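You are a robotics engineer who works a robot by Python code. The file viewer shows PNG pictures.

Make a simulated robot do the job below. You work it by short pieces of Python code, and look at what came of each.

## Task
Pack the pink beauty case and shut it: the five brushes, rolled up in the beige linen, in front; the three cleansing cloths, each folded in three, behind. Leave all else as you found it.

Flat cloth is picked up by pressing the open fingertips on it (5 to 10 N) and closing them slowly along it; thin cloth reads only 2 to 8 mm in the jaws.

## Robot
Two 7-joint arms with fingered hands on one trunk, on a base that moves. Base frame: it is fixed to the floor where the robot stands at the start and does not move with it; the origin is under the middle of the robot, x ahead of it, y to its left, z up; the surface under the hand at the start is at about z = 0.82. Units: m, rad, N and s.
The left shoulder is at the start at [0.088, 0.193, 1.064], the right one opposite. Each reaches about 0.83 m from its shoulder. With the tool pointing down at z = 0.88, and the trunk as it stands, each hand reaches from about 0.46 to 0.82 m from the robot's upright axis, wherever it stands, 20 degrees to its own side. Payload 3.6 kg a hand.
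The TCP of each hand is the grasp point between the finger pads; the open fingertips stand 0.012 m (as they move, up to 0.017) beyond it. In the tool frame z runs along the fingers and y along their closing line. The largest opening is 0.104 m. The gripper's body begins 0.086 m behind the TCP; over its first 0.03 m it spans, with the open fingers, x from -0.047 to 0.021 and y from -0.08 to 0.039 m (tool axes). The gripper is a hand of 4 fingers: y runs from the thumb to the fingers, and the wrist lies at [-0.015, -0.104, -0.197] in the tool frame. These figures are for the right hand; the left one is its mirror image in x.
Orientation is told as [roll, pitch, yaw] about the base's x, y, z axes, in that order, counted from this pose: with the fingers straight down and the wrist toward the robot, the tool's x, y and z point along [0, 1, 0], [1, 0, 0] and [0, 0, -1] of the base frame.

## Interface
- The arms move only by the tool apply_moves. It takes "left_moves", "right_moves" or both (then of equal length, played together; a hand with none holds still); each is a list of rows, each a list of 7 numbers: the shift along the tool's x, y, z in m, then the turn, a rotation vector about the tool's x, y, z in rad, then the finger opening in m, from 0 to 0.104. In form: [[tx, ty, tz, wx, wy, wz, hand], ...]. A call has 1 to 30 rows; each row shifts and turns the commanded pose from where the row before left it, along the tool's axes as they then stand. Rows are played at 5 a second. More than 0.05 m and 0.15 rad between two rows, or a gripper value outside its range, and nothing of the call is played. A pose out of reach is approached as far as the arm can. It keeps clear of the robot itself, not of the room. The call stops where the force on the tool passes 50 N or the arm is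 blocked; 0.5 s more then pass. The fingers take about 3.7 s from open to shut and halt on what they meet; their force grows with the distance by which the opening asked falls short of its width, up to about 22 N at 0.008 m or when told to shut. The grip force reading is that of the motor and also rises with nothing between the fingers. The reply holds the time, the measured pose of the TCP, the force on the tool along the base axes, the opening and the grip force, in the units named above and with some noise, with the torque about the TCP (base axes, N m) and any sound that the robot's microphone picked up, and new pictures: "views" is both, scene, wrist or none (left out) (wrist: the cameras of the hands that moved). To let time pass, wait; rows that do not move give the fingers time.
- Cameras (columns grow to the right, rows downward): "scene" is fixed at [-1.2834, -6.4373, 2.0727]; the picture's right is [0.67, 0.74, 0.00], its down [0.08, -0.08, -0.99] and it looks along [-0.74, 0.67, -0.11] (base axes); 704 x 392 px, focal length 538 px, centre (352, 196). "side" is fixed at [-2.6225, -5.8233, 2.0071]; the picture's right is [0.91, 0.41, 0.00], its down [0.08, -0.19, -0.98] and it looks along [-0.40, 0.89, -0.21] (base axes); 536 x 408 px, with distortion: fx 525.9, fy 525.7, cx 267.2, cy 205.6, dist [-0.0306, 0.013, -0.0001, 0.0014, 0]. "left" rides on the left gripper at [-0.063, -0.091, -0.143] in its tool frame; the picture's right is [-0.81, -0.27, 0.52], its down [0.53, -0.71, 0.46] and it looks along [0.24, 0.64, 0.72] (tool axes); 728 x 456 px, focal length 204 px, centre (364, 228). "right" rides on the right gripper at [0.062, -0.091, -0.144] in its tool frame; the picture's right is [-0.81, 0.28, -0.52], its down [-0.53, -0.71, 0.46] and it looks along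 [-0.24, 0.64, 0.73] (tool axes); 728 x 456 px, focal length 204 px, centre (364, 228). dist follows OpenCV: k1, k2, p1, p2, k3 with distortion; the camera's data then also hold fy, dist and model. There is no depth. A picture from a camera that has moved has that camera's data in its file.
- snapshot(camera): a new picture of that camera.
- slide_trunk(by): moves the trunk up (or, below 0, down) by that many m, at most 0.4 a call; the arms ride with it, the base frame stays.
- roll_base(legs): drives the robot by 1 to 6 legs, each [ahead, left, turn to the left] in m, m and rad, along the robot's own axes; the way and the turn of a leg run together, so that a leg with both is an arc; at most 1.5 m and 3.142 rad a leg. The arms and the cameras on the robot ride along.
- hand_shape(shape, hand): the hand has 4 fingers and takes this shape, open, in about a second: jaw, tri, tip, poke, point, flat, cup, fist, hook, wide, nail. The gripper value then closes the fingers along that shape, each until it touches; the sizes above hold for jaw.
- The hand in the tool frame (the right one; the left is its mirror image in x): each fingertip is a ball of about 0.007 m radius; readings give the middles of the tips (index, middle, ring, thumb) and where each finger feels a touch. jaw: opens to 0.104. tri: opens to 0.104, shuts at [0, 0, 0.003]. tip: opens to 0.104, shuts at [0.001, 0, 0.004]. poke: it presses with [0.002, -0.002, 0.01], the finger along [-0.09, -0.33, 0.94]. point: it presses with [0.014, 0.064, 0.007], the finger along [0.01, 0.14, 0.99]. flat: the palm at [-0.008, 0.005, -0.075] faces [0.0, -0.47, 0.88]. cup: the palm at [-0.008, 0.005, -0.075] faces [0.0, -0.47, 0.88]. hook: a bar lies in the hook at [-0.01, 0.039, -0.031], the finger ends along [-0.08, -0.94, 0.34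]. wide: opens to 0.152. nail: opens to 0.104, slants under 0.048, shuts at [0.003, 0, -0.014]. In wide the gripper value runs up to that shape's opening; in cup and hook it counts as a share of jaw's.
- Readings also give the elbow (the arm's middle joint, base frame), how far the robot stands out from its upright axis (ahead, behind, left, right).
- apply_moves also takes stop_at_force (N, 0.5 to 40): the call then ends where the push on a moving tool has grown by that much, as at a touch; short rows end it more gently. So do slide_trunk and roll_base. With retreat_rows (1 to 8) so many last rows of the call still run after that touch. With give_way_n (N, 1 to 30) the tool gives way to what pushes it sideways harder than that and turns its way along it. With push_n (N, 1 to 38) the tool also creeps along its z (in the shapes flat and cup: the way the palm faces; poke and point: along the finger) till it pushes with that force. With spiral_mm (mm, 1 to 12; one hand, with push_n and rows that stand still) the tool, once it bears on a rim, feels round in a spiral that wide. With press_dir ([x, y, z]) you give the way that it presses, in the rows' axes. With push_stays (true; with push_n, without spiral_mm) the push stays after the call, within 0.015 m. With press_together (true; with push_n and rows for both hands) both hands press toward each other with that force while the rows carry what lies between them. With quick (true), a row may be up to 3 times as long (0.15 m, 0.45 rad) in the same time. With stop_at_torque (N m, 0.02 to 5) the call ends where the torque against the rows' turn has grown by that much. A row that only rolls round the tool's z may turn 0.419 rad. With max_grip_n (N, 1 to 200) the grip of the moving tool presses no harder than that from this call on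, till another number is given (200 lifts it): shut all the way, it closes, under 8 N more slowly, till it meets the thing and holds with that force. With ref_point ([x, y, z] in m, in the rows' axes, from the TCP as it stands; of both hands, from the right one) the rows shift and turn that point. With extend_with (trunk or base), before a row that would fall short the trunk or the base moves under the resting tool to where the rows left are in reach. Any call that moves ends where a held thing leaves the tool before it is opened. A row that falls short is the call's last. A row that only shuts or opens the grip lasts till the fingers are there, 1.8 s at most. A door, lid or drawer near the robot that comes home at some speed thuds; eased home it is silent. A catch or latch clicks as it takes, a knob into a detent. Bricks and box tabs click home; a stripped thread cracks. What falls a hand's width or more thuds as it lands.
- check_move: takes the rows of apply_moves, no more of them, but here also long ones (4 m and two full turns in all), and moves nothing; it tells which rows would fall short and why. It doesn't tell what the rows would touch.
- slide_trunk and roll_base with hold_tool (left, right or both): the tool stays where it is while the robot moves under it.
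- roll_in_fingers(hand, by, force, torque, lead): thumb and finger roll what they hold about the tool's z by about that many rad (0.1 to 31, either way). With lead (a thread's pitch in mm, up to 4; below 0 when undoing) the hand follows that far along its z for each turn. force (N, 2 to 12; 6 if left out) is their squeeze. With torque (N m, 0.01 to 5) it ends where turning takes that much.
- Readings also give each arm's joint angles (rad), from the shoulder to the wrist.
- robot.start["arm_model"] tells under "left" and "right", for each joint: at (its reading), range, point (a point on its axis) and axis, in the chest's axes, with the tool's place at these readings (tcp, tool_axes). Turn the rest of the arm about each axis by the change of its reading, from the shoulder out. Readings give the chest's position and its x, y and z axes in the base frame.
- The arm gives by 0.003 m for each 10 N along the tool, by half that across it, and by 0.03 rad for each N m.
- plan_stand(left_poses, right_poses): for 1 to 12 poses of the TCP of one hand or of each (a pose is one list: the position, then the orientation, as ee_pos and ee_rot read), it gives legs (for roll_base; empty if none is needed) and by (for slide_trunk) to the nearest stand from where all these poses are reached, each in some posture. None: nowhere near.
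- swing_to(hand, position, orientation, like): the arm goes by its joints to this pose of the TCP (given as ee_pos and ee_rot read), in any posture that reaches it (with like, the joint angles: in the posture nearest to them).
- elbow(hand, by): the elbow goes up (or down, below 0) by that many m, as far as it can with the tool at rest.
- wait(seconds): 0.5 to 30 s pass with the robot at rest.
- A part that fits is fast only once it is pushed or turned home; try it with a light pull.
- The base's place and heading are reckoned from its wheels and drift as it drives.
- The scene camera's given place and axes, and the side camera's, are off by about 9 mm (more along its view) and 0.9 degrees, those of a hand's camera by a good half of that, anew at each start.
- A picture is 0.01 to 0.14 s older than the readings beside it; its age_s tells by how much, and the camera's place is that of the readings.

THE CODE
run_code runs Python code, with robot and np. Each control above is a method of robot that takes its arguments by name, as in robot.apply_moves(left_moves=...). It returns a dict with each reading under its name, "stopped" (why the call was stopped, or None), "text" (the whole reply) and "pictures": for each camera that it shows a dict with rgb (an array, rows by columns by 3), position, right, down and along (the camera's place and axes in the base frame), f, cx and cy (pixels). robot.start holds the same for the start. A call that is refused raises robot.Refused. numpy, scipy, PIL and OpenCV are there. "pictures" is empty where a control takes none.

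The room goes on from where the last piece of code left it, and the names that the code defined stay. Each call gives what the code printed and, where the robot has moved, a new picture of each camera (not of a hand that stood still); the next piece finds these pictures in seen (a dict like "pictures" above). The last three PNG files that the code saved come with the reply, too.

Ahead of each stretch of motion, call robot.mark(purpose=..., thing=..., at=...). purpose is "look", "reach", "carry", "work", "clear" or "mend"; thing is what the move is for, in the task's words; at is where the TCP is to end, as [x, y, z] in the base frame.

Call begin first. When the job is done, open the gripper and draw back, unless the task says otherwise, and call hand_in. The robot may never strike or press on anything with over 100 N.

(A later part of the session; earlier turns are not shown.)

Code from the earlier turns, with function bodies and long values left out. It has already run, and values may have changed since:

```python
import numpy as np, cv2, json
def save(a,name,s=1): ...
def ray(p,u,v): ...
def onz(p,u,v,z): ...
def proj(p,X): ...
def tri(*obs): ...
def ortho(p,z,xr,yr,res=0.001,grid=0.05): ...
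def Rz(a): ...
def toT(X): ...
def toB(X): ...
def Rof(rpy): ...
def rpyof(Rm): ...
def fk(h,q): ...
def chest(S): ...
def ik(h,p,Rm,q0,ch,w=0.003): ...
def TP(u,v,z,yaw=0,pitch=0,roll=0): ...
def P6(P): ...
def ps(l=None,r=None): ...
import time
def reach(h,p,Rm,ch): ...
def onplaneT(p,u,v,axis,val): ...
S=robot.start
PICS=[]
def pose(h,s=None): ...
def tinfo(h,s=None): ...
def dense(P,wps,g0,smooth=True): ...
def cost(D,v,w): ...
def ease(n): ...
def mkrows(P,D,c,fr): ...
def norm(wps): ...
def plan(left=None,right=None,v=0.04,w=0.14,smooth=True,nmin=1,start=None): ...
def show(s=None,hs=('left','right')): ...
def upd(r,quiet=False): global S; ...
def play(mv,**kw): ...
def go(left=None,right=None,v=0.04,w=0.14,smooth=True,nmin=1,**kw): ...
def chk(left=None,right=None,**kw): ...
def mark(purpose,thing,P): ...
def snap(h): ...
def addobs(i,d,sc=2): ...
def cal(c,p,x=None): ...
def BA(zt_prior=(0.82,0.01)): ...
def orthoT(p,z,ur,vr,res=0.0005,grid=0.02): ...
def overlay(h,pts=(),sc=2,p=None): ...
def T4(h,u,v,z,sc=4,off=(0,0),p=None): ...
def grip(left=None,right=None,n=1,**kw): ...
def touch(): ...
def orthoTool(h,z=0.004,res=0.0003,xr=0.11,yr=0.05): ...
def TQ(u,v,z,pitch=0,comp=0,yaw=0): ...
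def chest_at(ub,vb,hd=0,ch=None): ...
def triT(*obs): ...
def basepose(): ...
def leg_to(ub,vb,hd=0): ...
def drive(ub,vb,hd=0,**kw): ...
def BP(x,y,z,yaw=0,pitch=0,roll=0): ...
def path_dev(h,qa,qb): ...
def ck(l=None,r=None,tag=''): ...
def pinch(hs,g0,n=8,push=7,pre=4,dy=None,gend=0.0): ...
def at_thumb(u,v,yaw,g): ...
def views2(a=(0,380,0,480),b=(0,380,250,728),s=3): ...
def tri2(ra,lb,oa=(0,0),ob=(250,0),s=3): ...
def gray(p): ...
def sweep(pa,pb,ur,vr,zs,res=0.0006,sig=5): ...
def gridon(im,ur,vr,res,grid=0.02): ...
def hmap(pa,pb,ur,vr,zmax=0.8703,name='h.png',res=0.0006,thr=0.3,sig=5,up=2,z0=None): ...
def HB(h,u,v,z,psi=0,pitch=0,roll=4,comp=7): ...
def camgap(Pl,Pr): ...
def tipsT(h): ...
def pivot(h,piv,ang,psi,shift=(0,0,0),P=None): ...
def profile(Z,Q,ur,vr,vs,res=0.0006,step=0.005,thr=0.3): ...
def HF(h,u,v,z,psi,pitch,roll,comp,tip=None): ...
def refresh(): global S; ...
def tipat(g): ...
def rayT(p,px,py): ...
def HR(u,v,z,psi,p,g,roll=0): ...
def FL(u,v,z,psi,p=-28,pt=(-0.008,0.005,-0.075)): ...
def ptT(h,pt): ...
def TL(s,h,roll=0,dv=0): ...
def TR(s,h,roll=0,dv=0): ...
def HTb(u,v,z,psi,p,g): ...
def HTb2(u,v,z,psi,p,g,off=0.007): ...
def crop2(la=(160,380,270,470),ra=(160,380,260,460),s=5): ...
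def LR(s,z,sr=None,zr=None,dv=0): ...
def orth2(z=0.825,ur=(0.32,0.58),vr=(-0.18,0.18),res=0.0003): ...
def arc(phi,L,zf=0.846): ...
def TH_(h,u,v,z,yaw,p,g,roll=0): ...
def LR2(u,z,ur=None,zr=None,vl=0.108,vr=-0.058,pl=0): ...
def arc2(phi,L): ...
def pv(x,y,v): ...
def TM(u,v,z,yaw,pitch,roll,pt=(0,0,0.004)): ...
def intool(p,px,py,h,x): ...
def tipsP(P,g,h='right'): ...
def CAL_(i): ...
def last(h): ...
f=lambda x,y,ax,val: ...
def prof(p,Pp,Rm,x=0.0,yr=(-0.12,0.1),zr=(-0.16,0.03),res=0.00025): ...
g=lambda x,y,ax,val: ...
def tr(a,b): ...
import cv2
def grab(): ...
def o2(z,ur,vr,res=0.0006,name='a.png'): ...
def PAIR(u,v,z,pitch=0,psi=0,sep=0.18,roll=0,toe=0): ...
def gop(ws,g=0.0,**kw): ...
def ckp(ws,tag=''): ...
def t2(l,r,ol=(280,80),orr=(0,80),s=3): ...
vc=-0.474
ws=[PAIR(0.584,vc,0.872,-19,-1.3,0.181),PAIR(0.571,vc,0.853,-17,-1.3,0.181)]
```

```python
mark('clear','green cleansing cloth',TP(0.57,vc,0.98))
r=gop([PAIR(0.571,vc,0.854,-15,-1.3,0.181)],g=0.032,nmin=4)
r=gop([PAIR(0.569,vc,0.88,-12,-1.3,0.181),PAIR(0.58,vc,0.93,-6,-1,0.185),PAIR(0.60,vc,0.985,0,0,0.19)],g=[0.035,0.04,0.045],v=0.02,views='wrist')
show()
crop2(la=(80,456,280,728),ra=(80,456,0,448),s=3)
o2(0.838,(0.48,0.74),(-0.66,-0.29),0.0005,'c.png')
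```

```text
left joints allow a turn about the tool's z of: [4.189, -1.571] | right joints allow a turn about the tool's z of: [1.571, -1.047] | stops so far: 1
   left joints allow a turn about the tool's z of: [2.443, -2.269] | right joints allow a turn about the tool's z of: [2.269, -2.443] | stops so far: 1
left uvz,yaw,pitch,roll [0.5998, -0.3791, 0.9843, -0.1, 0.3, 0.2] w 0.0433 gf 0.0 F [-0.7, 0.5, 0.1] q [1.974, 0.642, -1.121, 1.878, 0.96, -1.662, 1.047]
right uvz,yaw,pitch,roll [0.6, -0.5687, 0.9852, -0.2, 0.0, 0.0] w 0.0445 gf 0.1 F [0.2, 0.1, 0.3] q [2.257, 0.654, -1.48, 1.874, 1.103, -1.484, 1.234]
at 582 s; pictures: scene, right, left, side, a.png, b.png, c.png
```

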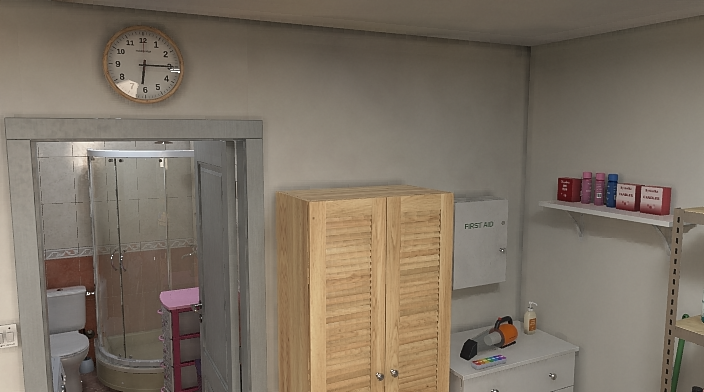

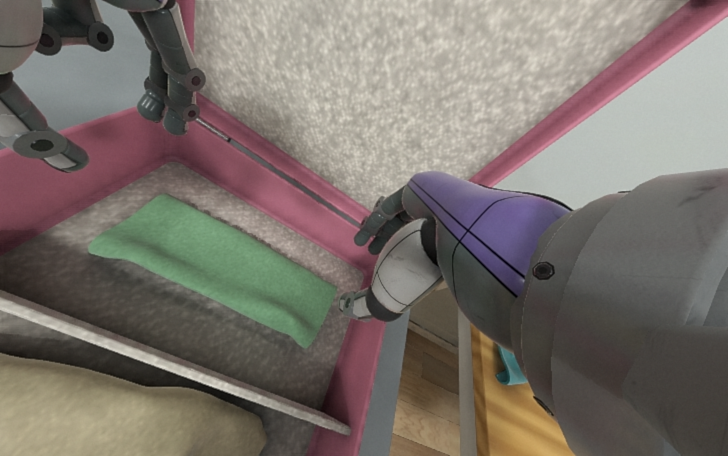

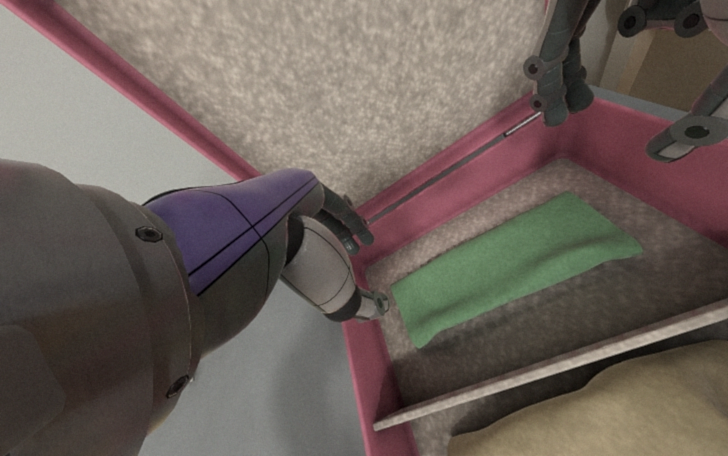

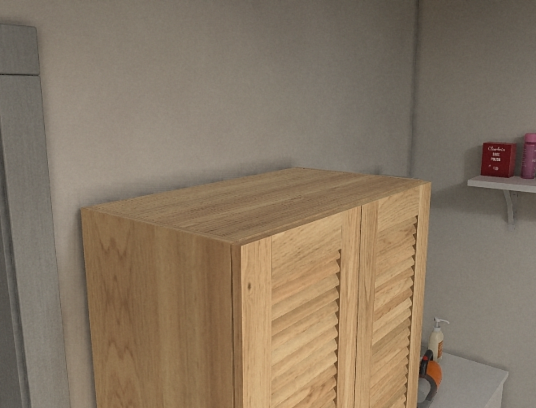

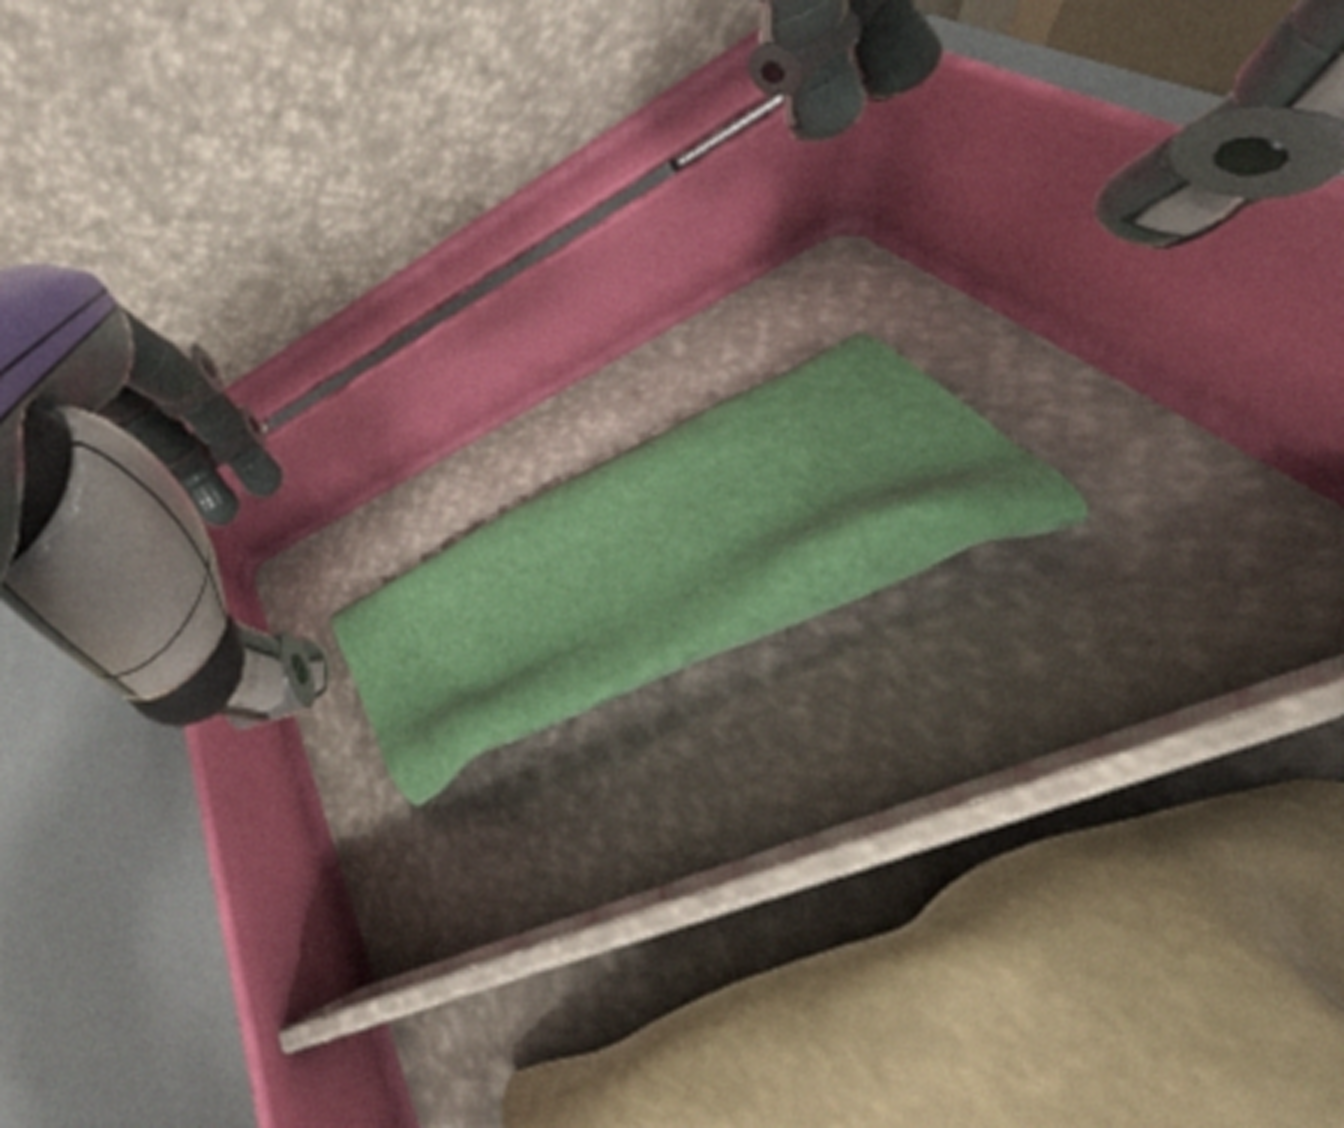

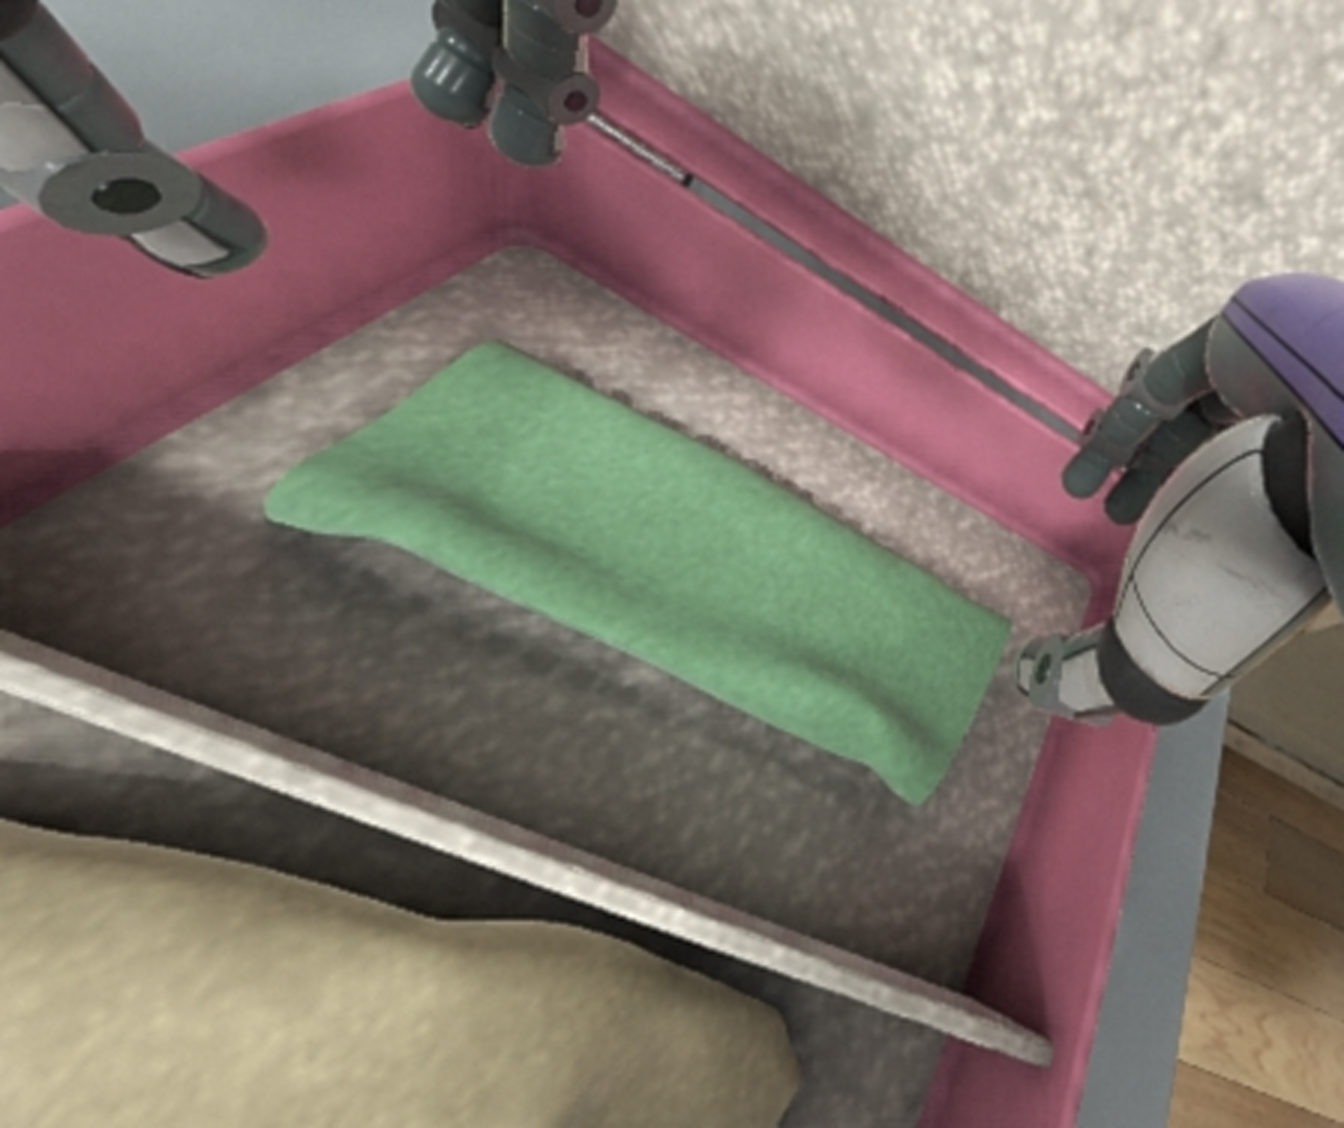

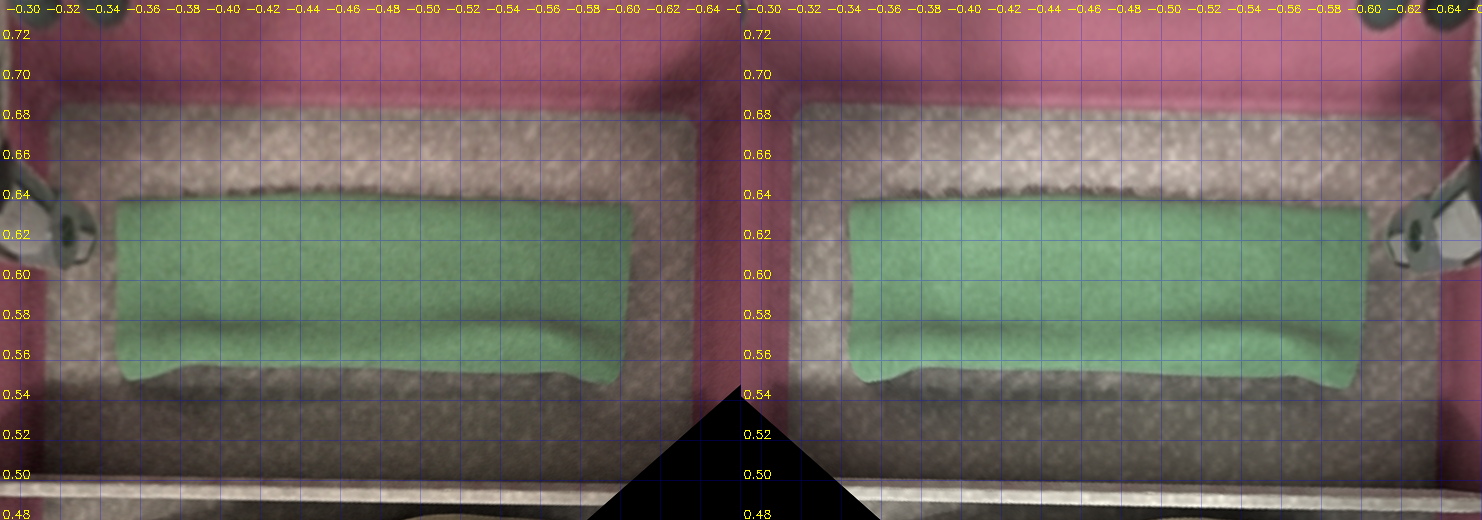

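```python
mark('reach','white cleansing cloth',TP(0.757,0.324,0.837))
r=drive(0.078,0.31,0)
show()
snap('left');snap('right')
o2(0.824,(0.62,0.98),(0.14,0.50),0.0005)
```

```text
stops so far: 1
base [ 0.0791  0.3156 -1.4585]
left uvz,yaw,pitch,roll [0.6539, 0.4036, 0.9844, -2.0, 0.2, 0.2] w 0.0433 gf 0.0 F [-0.9, 0.6, -0.5] q [1.974, 0.642, -1.119, 1.878, 0.958, -1.662, 1.047]
right uvz,yaw,pitch,roll [0.6474, 0.2138, 0.985, -2.2, -0.1, -0.1] w 0.0445 gf 0.0 F [0.7, 0.3, 0.0] q [2.255, 0.654, -1.48, 1.874, 1.101, -1.484, 1.236]
at 589 s; pictures: scene, right, left, side, a.png
```

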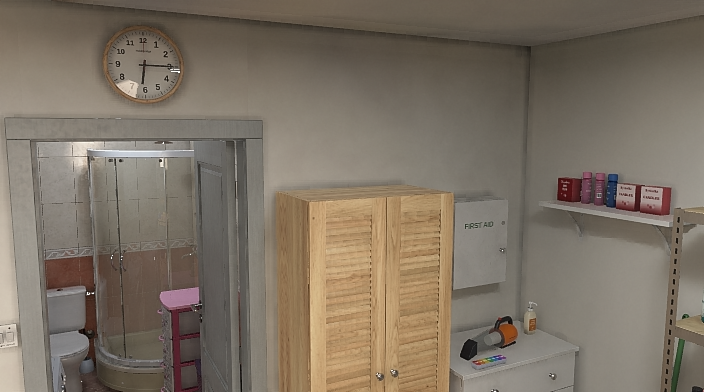

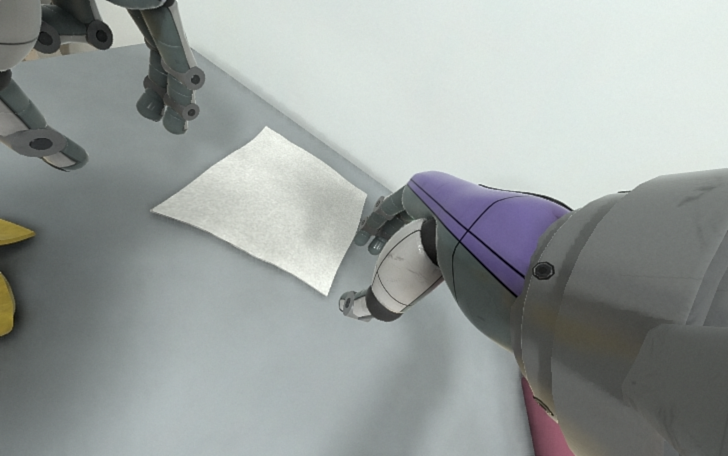

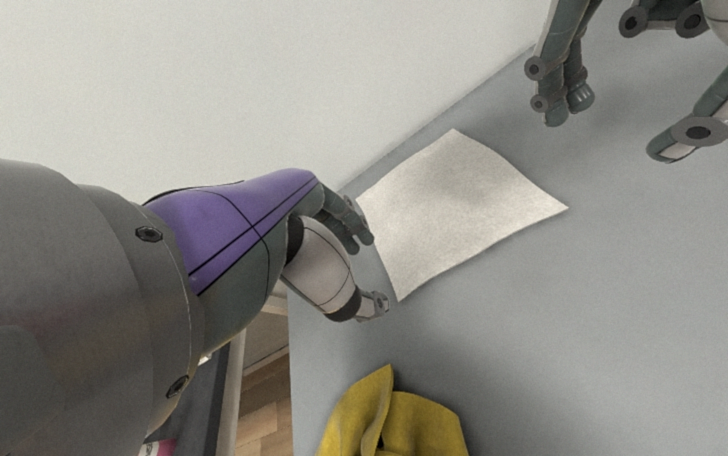

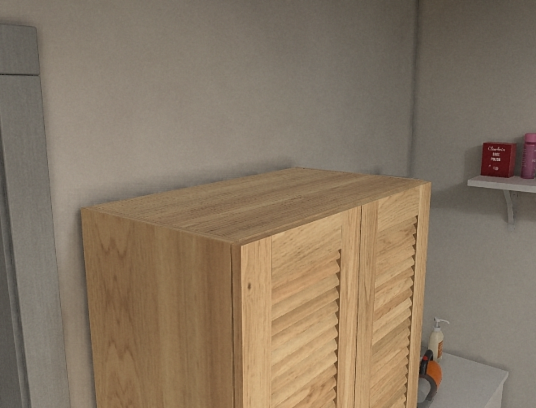

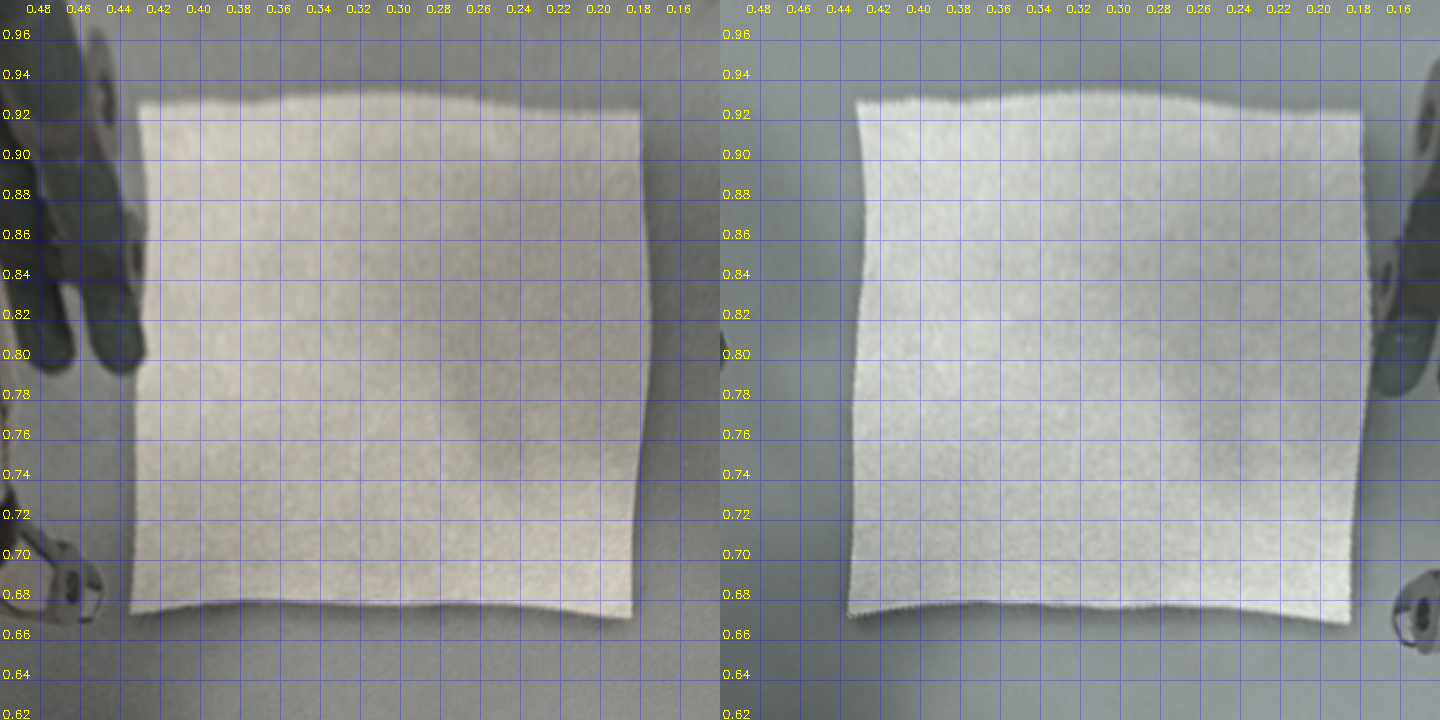

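```python
ws=[PAIR(0.735,0.306,0.90,-1.2,-1.6,0.182),PAIR(0.757,0.3055,0.855,-1.2,-1.6,0.179),PAIR(0.7575,0.3055,0.8375,-1.2,-1.6,0.179)]
ckp(ws)
r=gop(ws,g=0.045,v=0.025)
show();touch()
ok=all(abs(S[h+'_fingertips'][0][1]-0.03)<0.004 and abs(S[h+'_fingertips'][1][1]-0.03)<0.004 for h in('left','right'))
if ok:
    r=pinch(('left','right'),0.045,n=8,push=6.5,pre=4)
    show();touch()
    o2(0.826,(0.62,0.98),(0.14,0.50),0.0005)
```

```text
| every row is in reach
   left joints allow a turn about the tool's z of: [1.396, -1.222] | right joints allow a turn about the tool's z of: [1.222, -1.396] | stops so far: 1
left uvz,yaw,pitch,roll [0.7596, 0.3941, 0.837, -1.7, -0.9, 0.0] w 0.0437 gf 0.0 F [-0.8, 0.6, 0.1] q [1.78, 0.464, -1.237, 1.37, 0.724, -1.227, 0.895]
right uvz,yaw,pitch,roll [0.7551, 0.2157, 0.838, -1.6, -1.2, 0.1] w 0.0445 gf 0.0 F [0.5, 0.0, 0.2] q [1.995, 0.457, -1.59, 1.361, 0.883, -1.094, 1.089]
left touch None tips [[-0.0085, 0.0298, 0.0037], [0.0095, 0.0293, 0.0041], [0.0246, -0.007, -0.0552], [-0.0001, -0.0299, 0.0034]]
right touch None tips [[0.0089, 0.0293, 0.0039], [-0.0098, 0.0301, 0.0039], [-0.0248, -0.0072, -0.056], [-0.0006, -0.0308, 0.0026]]
   left joints allow a turn about the tool's z of: [1.396, -1.222] | right joints allow a turn about the tool's z of: [1.222, -1.396] | stops so far: 1
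left uvz,yaw,pitch,roll [0.7604, 0.3934, 0.8336, -1.7, -1.4, -0.2] w 0.0078 gf 22.0 F [0.3, 0.7, 7.4] q [1.77, 0.463, -1.236, 1.365, 0.712, -1.211, 0.899]
right uvz,yaw,pitch,roll [0.7548, 0.2161, 0.8336, -1.6, -1.6, 0.4] w 0.009 gf 22.0 F [1.0, 0.4, 6.3] q [1.981, 0.459, -1.587, 1.361, 0.866, -1.084, 1.096]
left touch None tips [[-0.0091, 0.011, 0.0048], [0.0092, 0.0086, 0.0031], [0.0253, -0.0048, -0.0656], [-0.0023, -0.0057, 0.0016]]
right touch None tips [[0.0078, 0.0109, 0.0044], [-0.0082, 0.0098, 0.0022], [-0.0253, -0.0046, -0.0657], [0.0022, -0.005, 0.0008]]
at 597 s; pictures: scene, right, left, side, a.png
```

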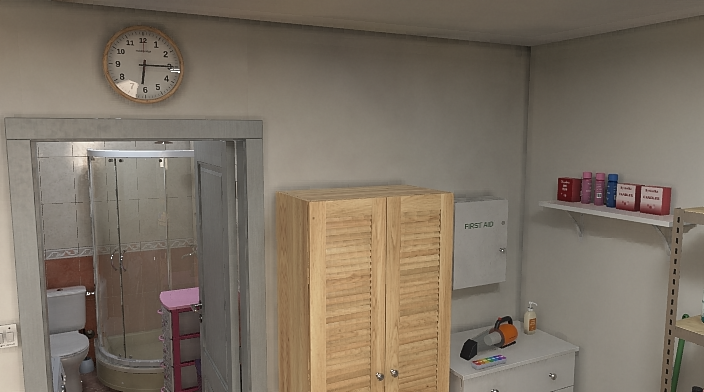

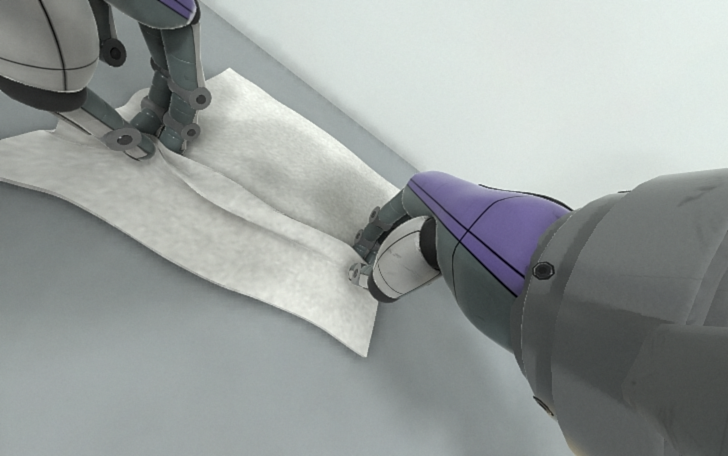

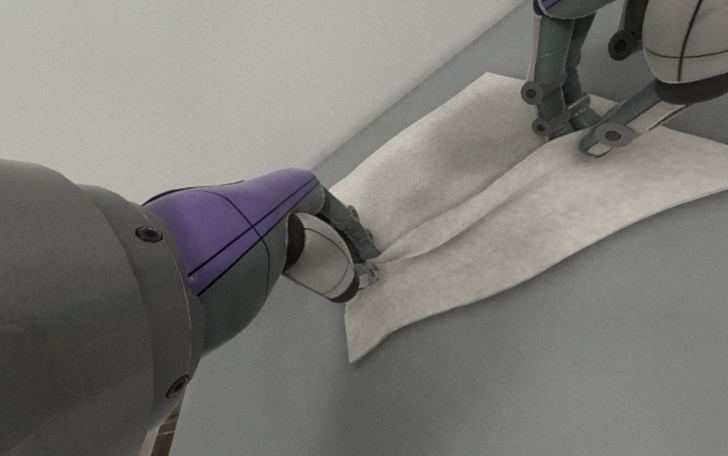

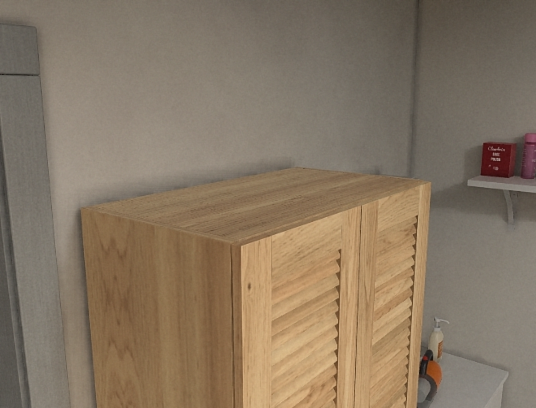

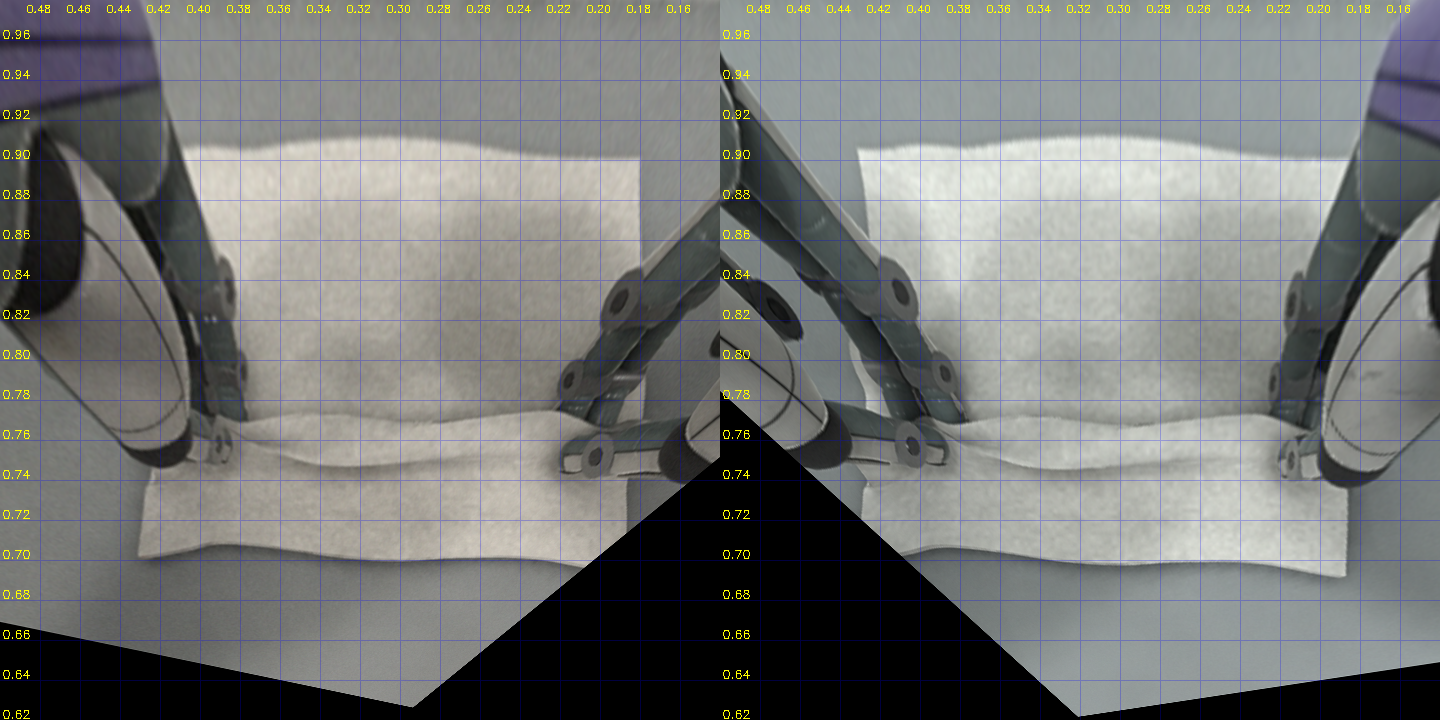

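```python
ws=[PAIR(0.755,0.305,0.88,-1.5,-1.6,0.179),PAIR(0.74,0.303,0.96,-2,-1.5,0.1805),PAIR(0.70,0.302,1.04,-3,-1.5,0.1805),PAIR(0.654,0.301,1.108,-5,-1.5,0.1805)]
mark('carry','white cleansing cloth',TP(0.595,-0.473,1.108))
r=gop(ws,v=0.024,views='wrist')
show()
YP=[last('left'),last('right')]
if min(S['left_gripper_width'],S['right_gripper_width'])>0.003:
    r=drive(0.02,-0.468,0)
    show();time.sleep(1.5) if 'time' in globals() else None
    snap('left');snap('right')
    crop2(la=(80,456,280,728),ra=(80,456,0,448),s=3)
    o2(0.901,(0.40,0.76),(-0.68,-0.28),0.0005,'c.png')
```

```text
left joints allow a turn about the tool's z of: [2.094, -1.92] | right joints allow a turn about the tool's z of: [1.92, -2.269] | stops so far: 1
left uvz,yaw,pitch,roll [0.6565, 0.3906, 1.1033, -1.6, -4.9, 0.4] w 0.007 gf 22.3 F [-0.8, -0.0, -0.2] q [2.183, 0.538, -1.021, 1.77, 1.023, -1.812, 0.995]
right uvz,yaw,pitch,roll [0.653, 0.2113, 1.1041, -1.7, -4.3, -0.3] w 0.009 gf 21.7 F [0.3, 0.6, -0.3] q [2.435, 0.604, -1.36, 1.752, 1.223, -1.604, 1.107]
   stops so far: 1
base [ 0.023  -0.4787 -0.599 ]
left uvz,yaw,pitch,roll [0.6013, -0.4, 1.1034, -1.4, -4.9, 0.4] w 0.007 gf 21.5 F [-0.9, -0.1, -0.6] q [2.183, 0.538, -1.021, 1.768, 1.023, -1.81, 0.993]
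right uvz,yaw,pitch,roll [0.5985, -0.5795, 1.1045, -1.5, -4.7, -0.5] w 0.009 gf 21.6 F [0.5, 0.5, -0.2] q [2.435, 0.604, -1.361, 1.754, 1.216, -1.602, 1.107]
at 609 s; pictures: scene, right, left, side, a.png, b.png, c.png
```

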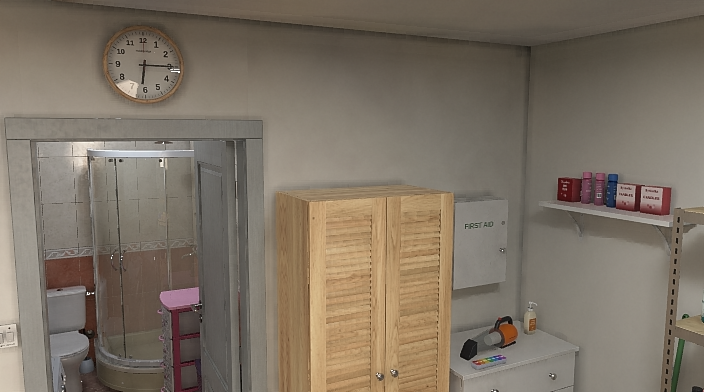

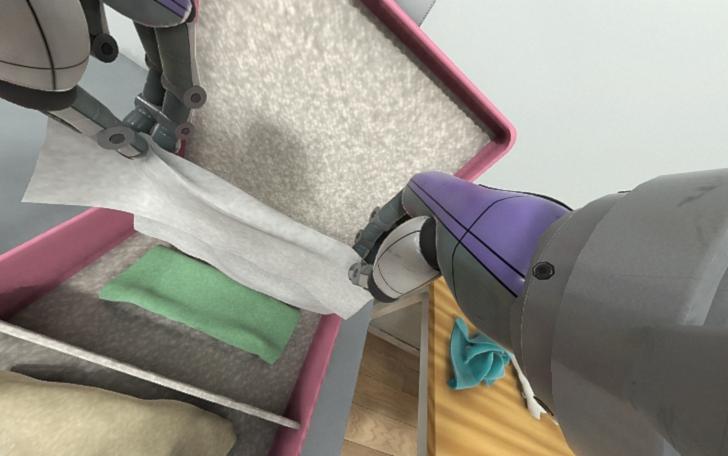

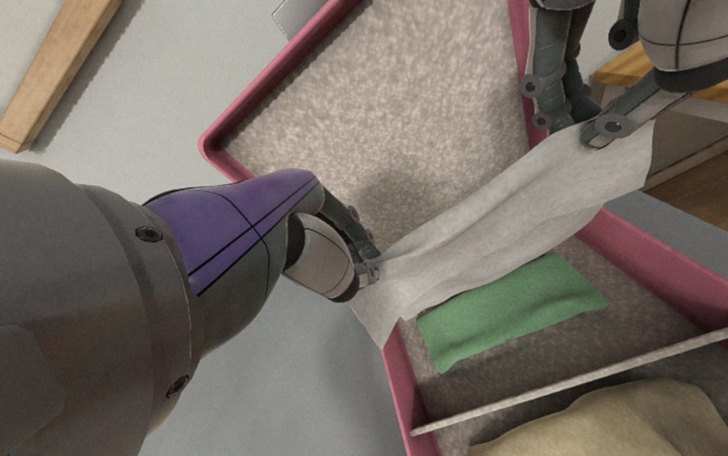

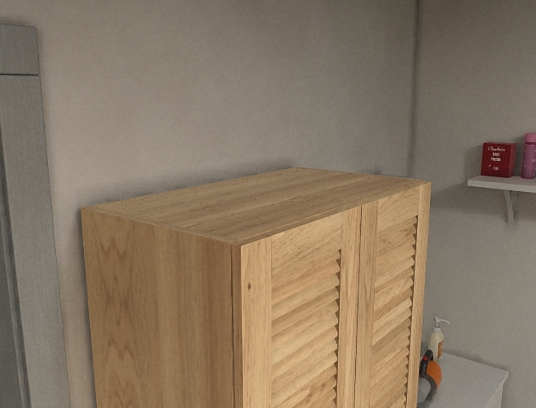

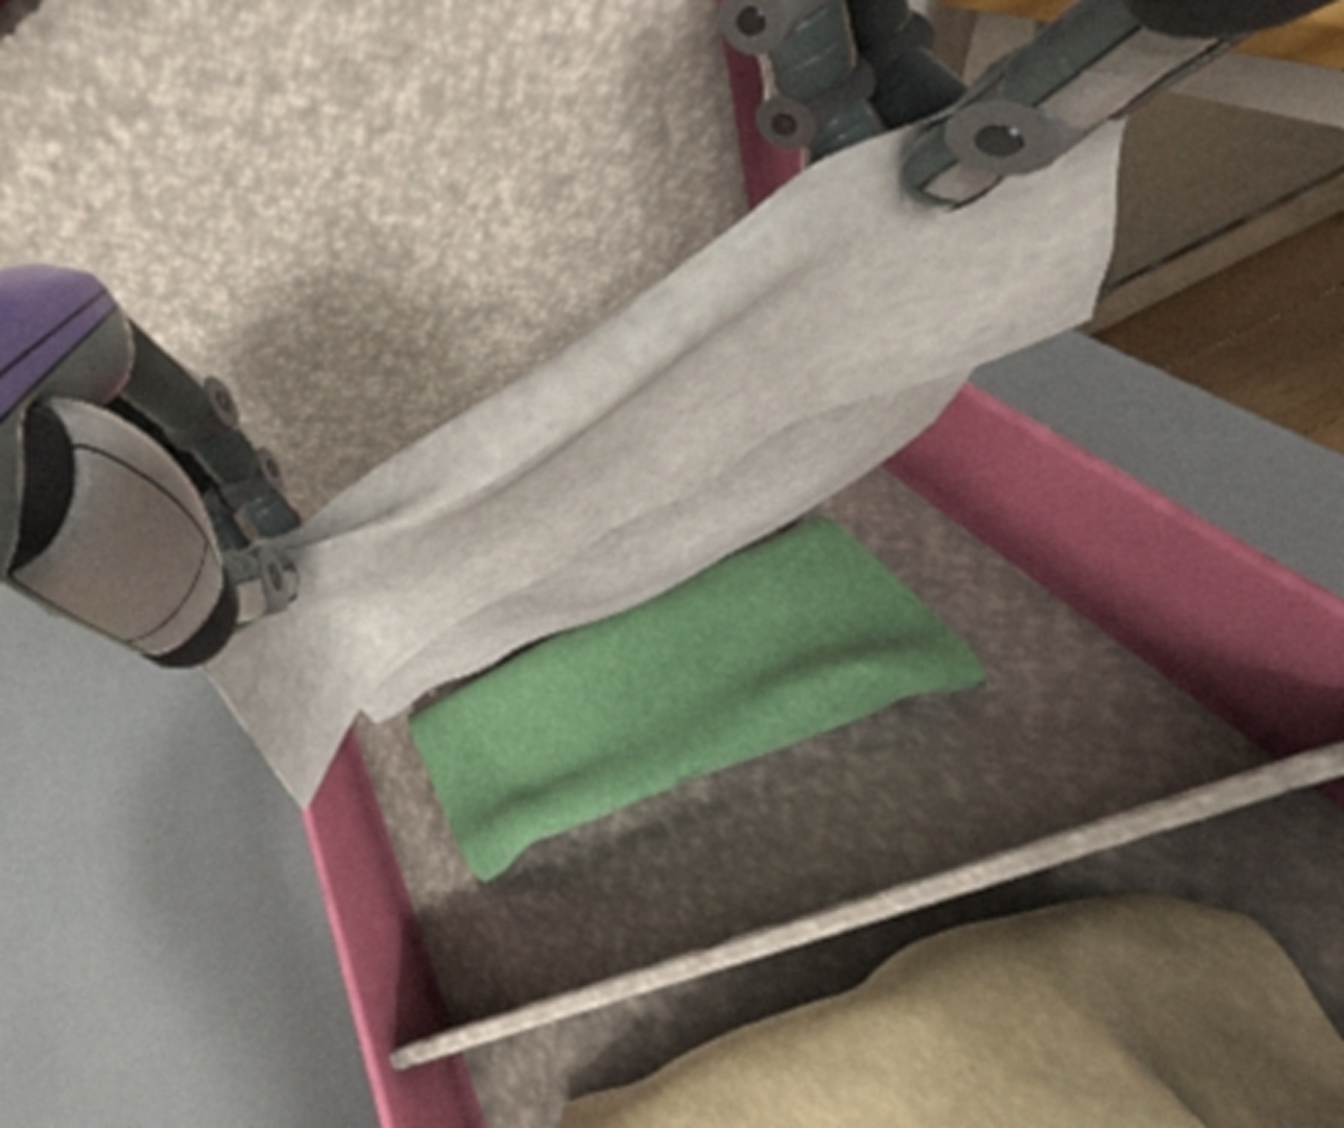

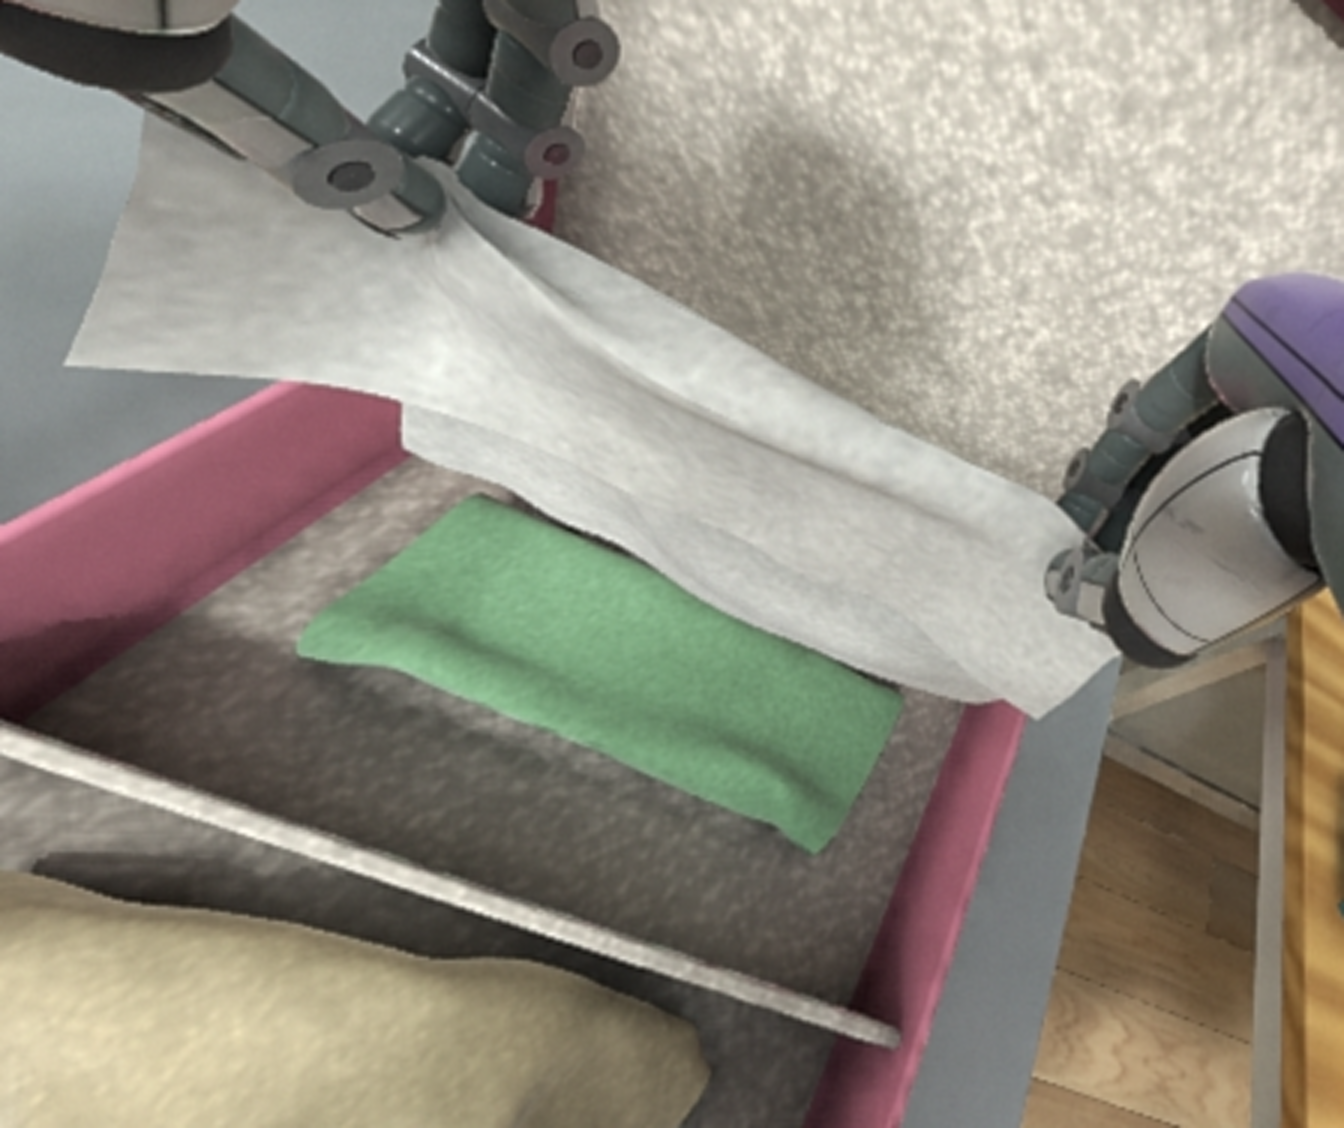

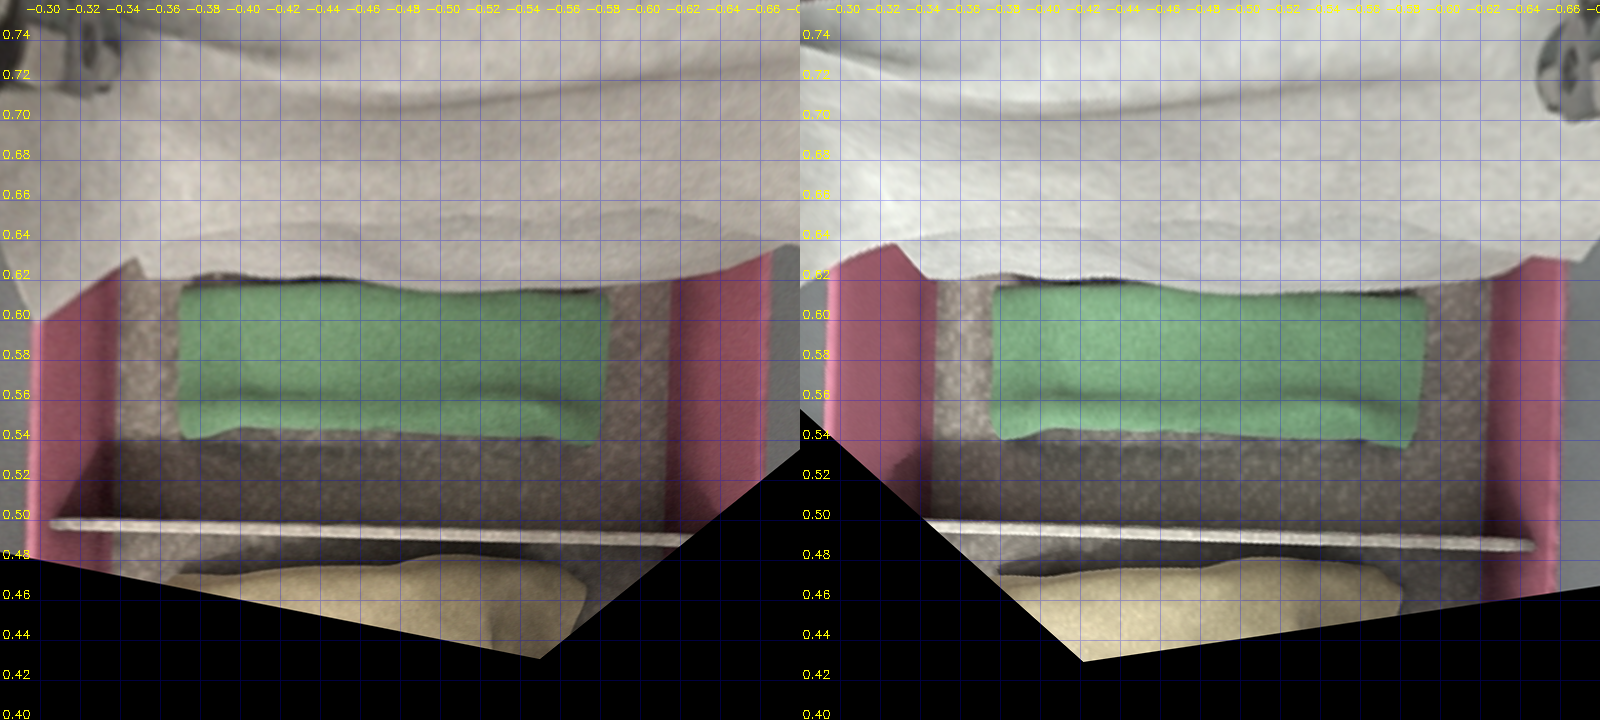

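```python
print('BL',t2((305,808),(65,365)));print('BR',t2((1090,318),(1037,720)));print('AL',t2((372,722),(403,449)));print('AR',t2((940,418),(985,703)))
print('green FL',t2((410,718),(478,495)),'FR',t2((820,517),(903,693)),'NL',t2((484,881),(298,652)),'NR',t2((985,681),(817,853)))
print('bump',t2((520,795),(410,620)),t2((880,650),(745,738)))
```

```text
BL ([0.5526, -0.3734, 1.0571], 0.0008)
BR ([0.5773, -0.6088, 1.0395], 0.0013)
AL ([0.6069, -0.3647, 0.9417], 0.0011)
AR ([0.6076, -0.6193, 0.9497], 0.0001)
green FL ([0.6303, -0.3609, 0.859], 0.0001) FR ([0.6296, -0.6009, 0.8503], 0.0004) NL ([0.5471, -0.3607, 0.8529], 0.0) NR ([0.5432, -0.5937, 0.8461], 0.0003)
bump ([0.556, -0.4116, 0.9405], 0.001) ([0.5423, -0.527, 1.0097], 0.0026)
at 609 s; pictures: none, as the robot has not moved
```

```python
def picat(h,t0,t1): return CAL_([i for i,(c,p,s) in enumerate(PICS) if c==h and t0<=s['time_s']<=t1][-1])
pl,pr=picat('left',581,583),picat('right',581,583)
def t3(pl,pr,l,r,ol=(280,80),orr=(0,80),s=3):
    X,e=tri((pl,l[0]/s+ol[0],l[1]/s+ol[1]),(pr,r[0]/s+orr[0],r[1]/s+orr[1]));return toT(X).round(4).tolist(),round(e[0],4)
print('FL',t3(pl,pr,(331,622),(488,342)),'FR',t3(pl,pr,(862,334),(1011,628)),'NL',t3(pl,pr,(418,804),(265,513)),'NR',t3(pl,pr,(1087,514),(919,805)))
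print('floor corner',t3(pl,pr,(258,575),(515,247)),t3(pl,pr,(850,238),(1088,590)))
# patch matching along z
def zmatch(pl,pr,u,v,zs,half=0.018):
    out=[]
    for z in zs:
        a=orthoT(pl,z,(u-half,u+half),(v-half,v+half),0.0008,0).astype(float).mean(-1);b=orthoT(pr,z,(u-half,u+half),(v-half,v+half),0.0008,0).astype(float).mean(-1)
        a=cv2.GaussianBlur(a,(0,0),1.2)-cv2.GaussianBlur(a,(0,0),6);b=cv2.GaussianBlur(b,(0,0),1.2)-cv2.GaussianBlur(b,(0,0),6)
        out.append((a*b).sum()/np.sqrt((a*a).sum()*(b*b).sum()))
    i=int(np.argmax(out));return round(zs[i],4),round(out[i],2)
zs=np.arange(0.815,0.875,0.002)
for u in (0.665,0.62,0.60,0.575):print(u,[zmatch(pl,pr,u,v,zs) for v in (-0.39,-0.44,-0.5,-0.56)])
```

```text
FL ([0.6319, -0.3524, 0.8512], 0.0004) FR ([0.6334, -0.6018, 0.8422], 0.0019) NL ([0.5481, -0.3595, 0.8553], 0.0003) NR ([0.5465, -0.5898, 0.8501], 0.0014)
floor corner ([0.683, -0.3178, 0.8382], 0.0002) ([0.6849, -0.6447, 0.8227], 0.0019)
0.665 [(np.float64(0.833), np.float64(0.83)), (np.float64(0.831), np.float64(0.87)), (np.float64(0.827), np.float64(0.89)), (np.float64(0.825), np.float64(0.82))]
0.62 [(np.float64(0.847), np.float64(0.91)), (np.float64(0.849), np.float64(0.85)), (np.float64(0.871), np.float64(0.87)), (np.float64(0.863), np.float64(0.73))]
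0.6 [(np.float64(0.845), np.float64(0.77)), (np.float64(0.845), np.float64(0.67)), (np.float64(0.841), np.float64(0.69)), (np.float64(0.843), np.float64(0.59))]
0.575 [(np.float64(0.853), np.float64(0.89)), (np.float64(0.847), np.float64(0.84)), (np.float64(0.845), np.float64(0.78)), (np.float64(0.875), np.float64(0.82))]
at 609 s; pictures: none, as the robot has not moved
```

```python
vc=-0.476;ps_=-1.8;sep=0.1805
mark('work','white cleansing cloth',TP(0.567,vc,0.87))
ws=[PAIR(0.556,vc,1.05,-7,ps_,sep),PAIR(0.545,vc,1.008,-9,ps_,sep)]
r=gop(ws,v=0.022)
ws=[PAIR(0.559,vc,0.995,-11,ps_,sep),PAIR(0.595,vc,0.966,-16,ps_,sep),PAIR(0.637,vc,0.928,-23,ps_,sep),PAIR(0.658,vc,0.910,-25,ps_,sep)]
r=gop(ws,v=0.012,views='wrist')
show()
crop2(la=(80,456,280,728),ra=(80,456,0,448),s=3)
o2(0.848,(0.48,0.74),(-0.66,-0.29),0.0005,'c.png')
```

```text
left joints allow a turn about the tool's z of: [4.014, -2.269] | right joints allow a turn about the tool's z of: [2.269, -4.014] | stops so far: 1
   left joints allow a turn about the tool's z of: [3.84, -1.92] | right joints allow a turn about the tool's z of: [1.92, -1.047] | stops so far: 1
left uvz,yaw,pitch,roll [0.662, -0.3853, 0.9103, -1.6, -24.9, -0.2] w 0.0039 gf 22.2 F [-1.2, 0.1, -0.4] q [1.77, 0.723, -1.318, 1.939, 0.307, -1.262, 1.278]
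right uvz,yaw,pitch,roll [0.6556, -0.5652, 0.9102, -1.9, -24.9, 0.4] w 0.0035 gf 22.3 F [0.0, 0.3, -0.1] q [2.039, 0.634, -1.651, 1.915, 0.361, -1.283, 1.541]
at 615 s; pictures: scene, right, left, side, a.png, b.png, c.png
```

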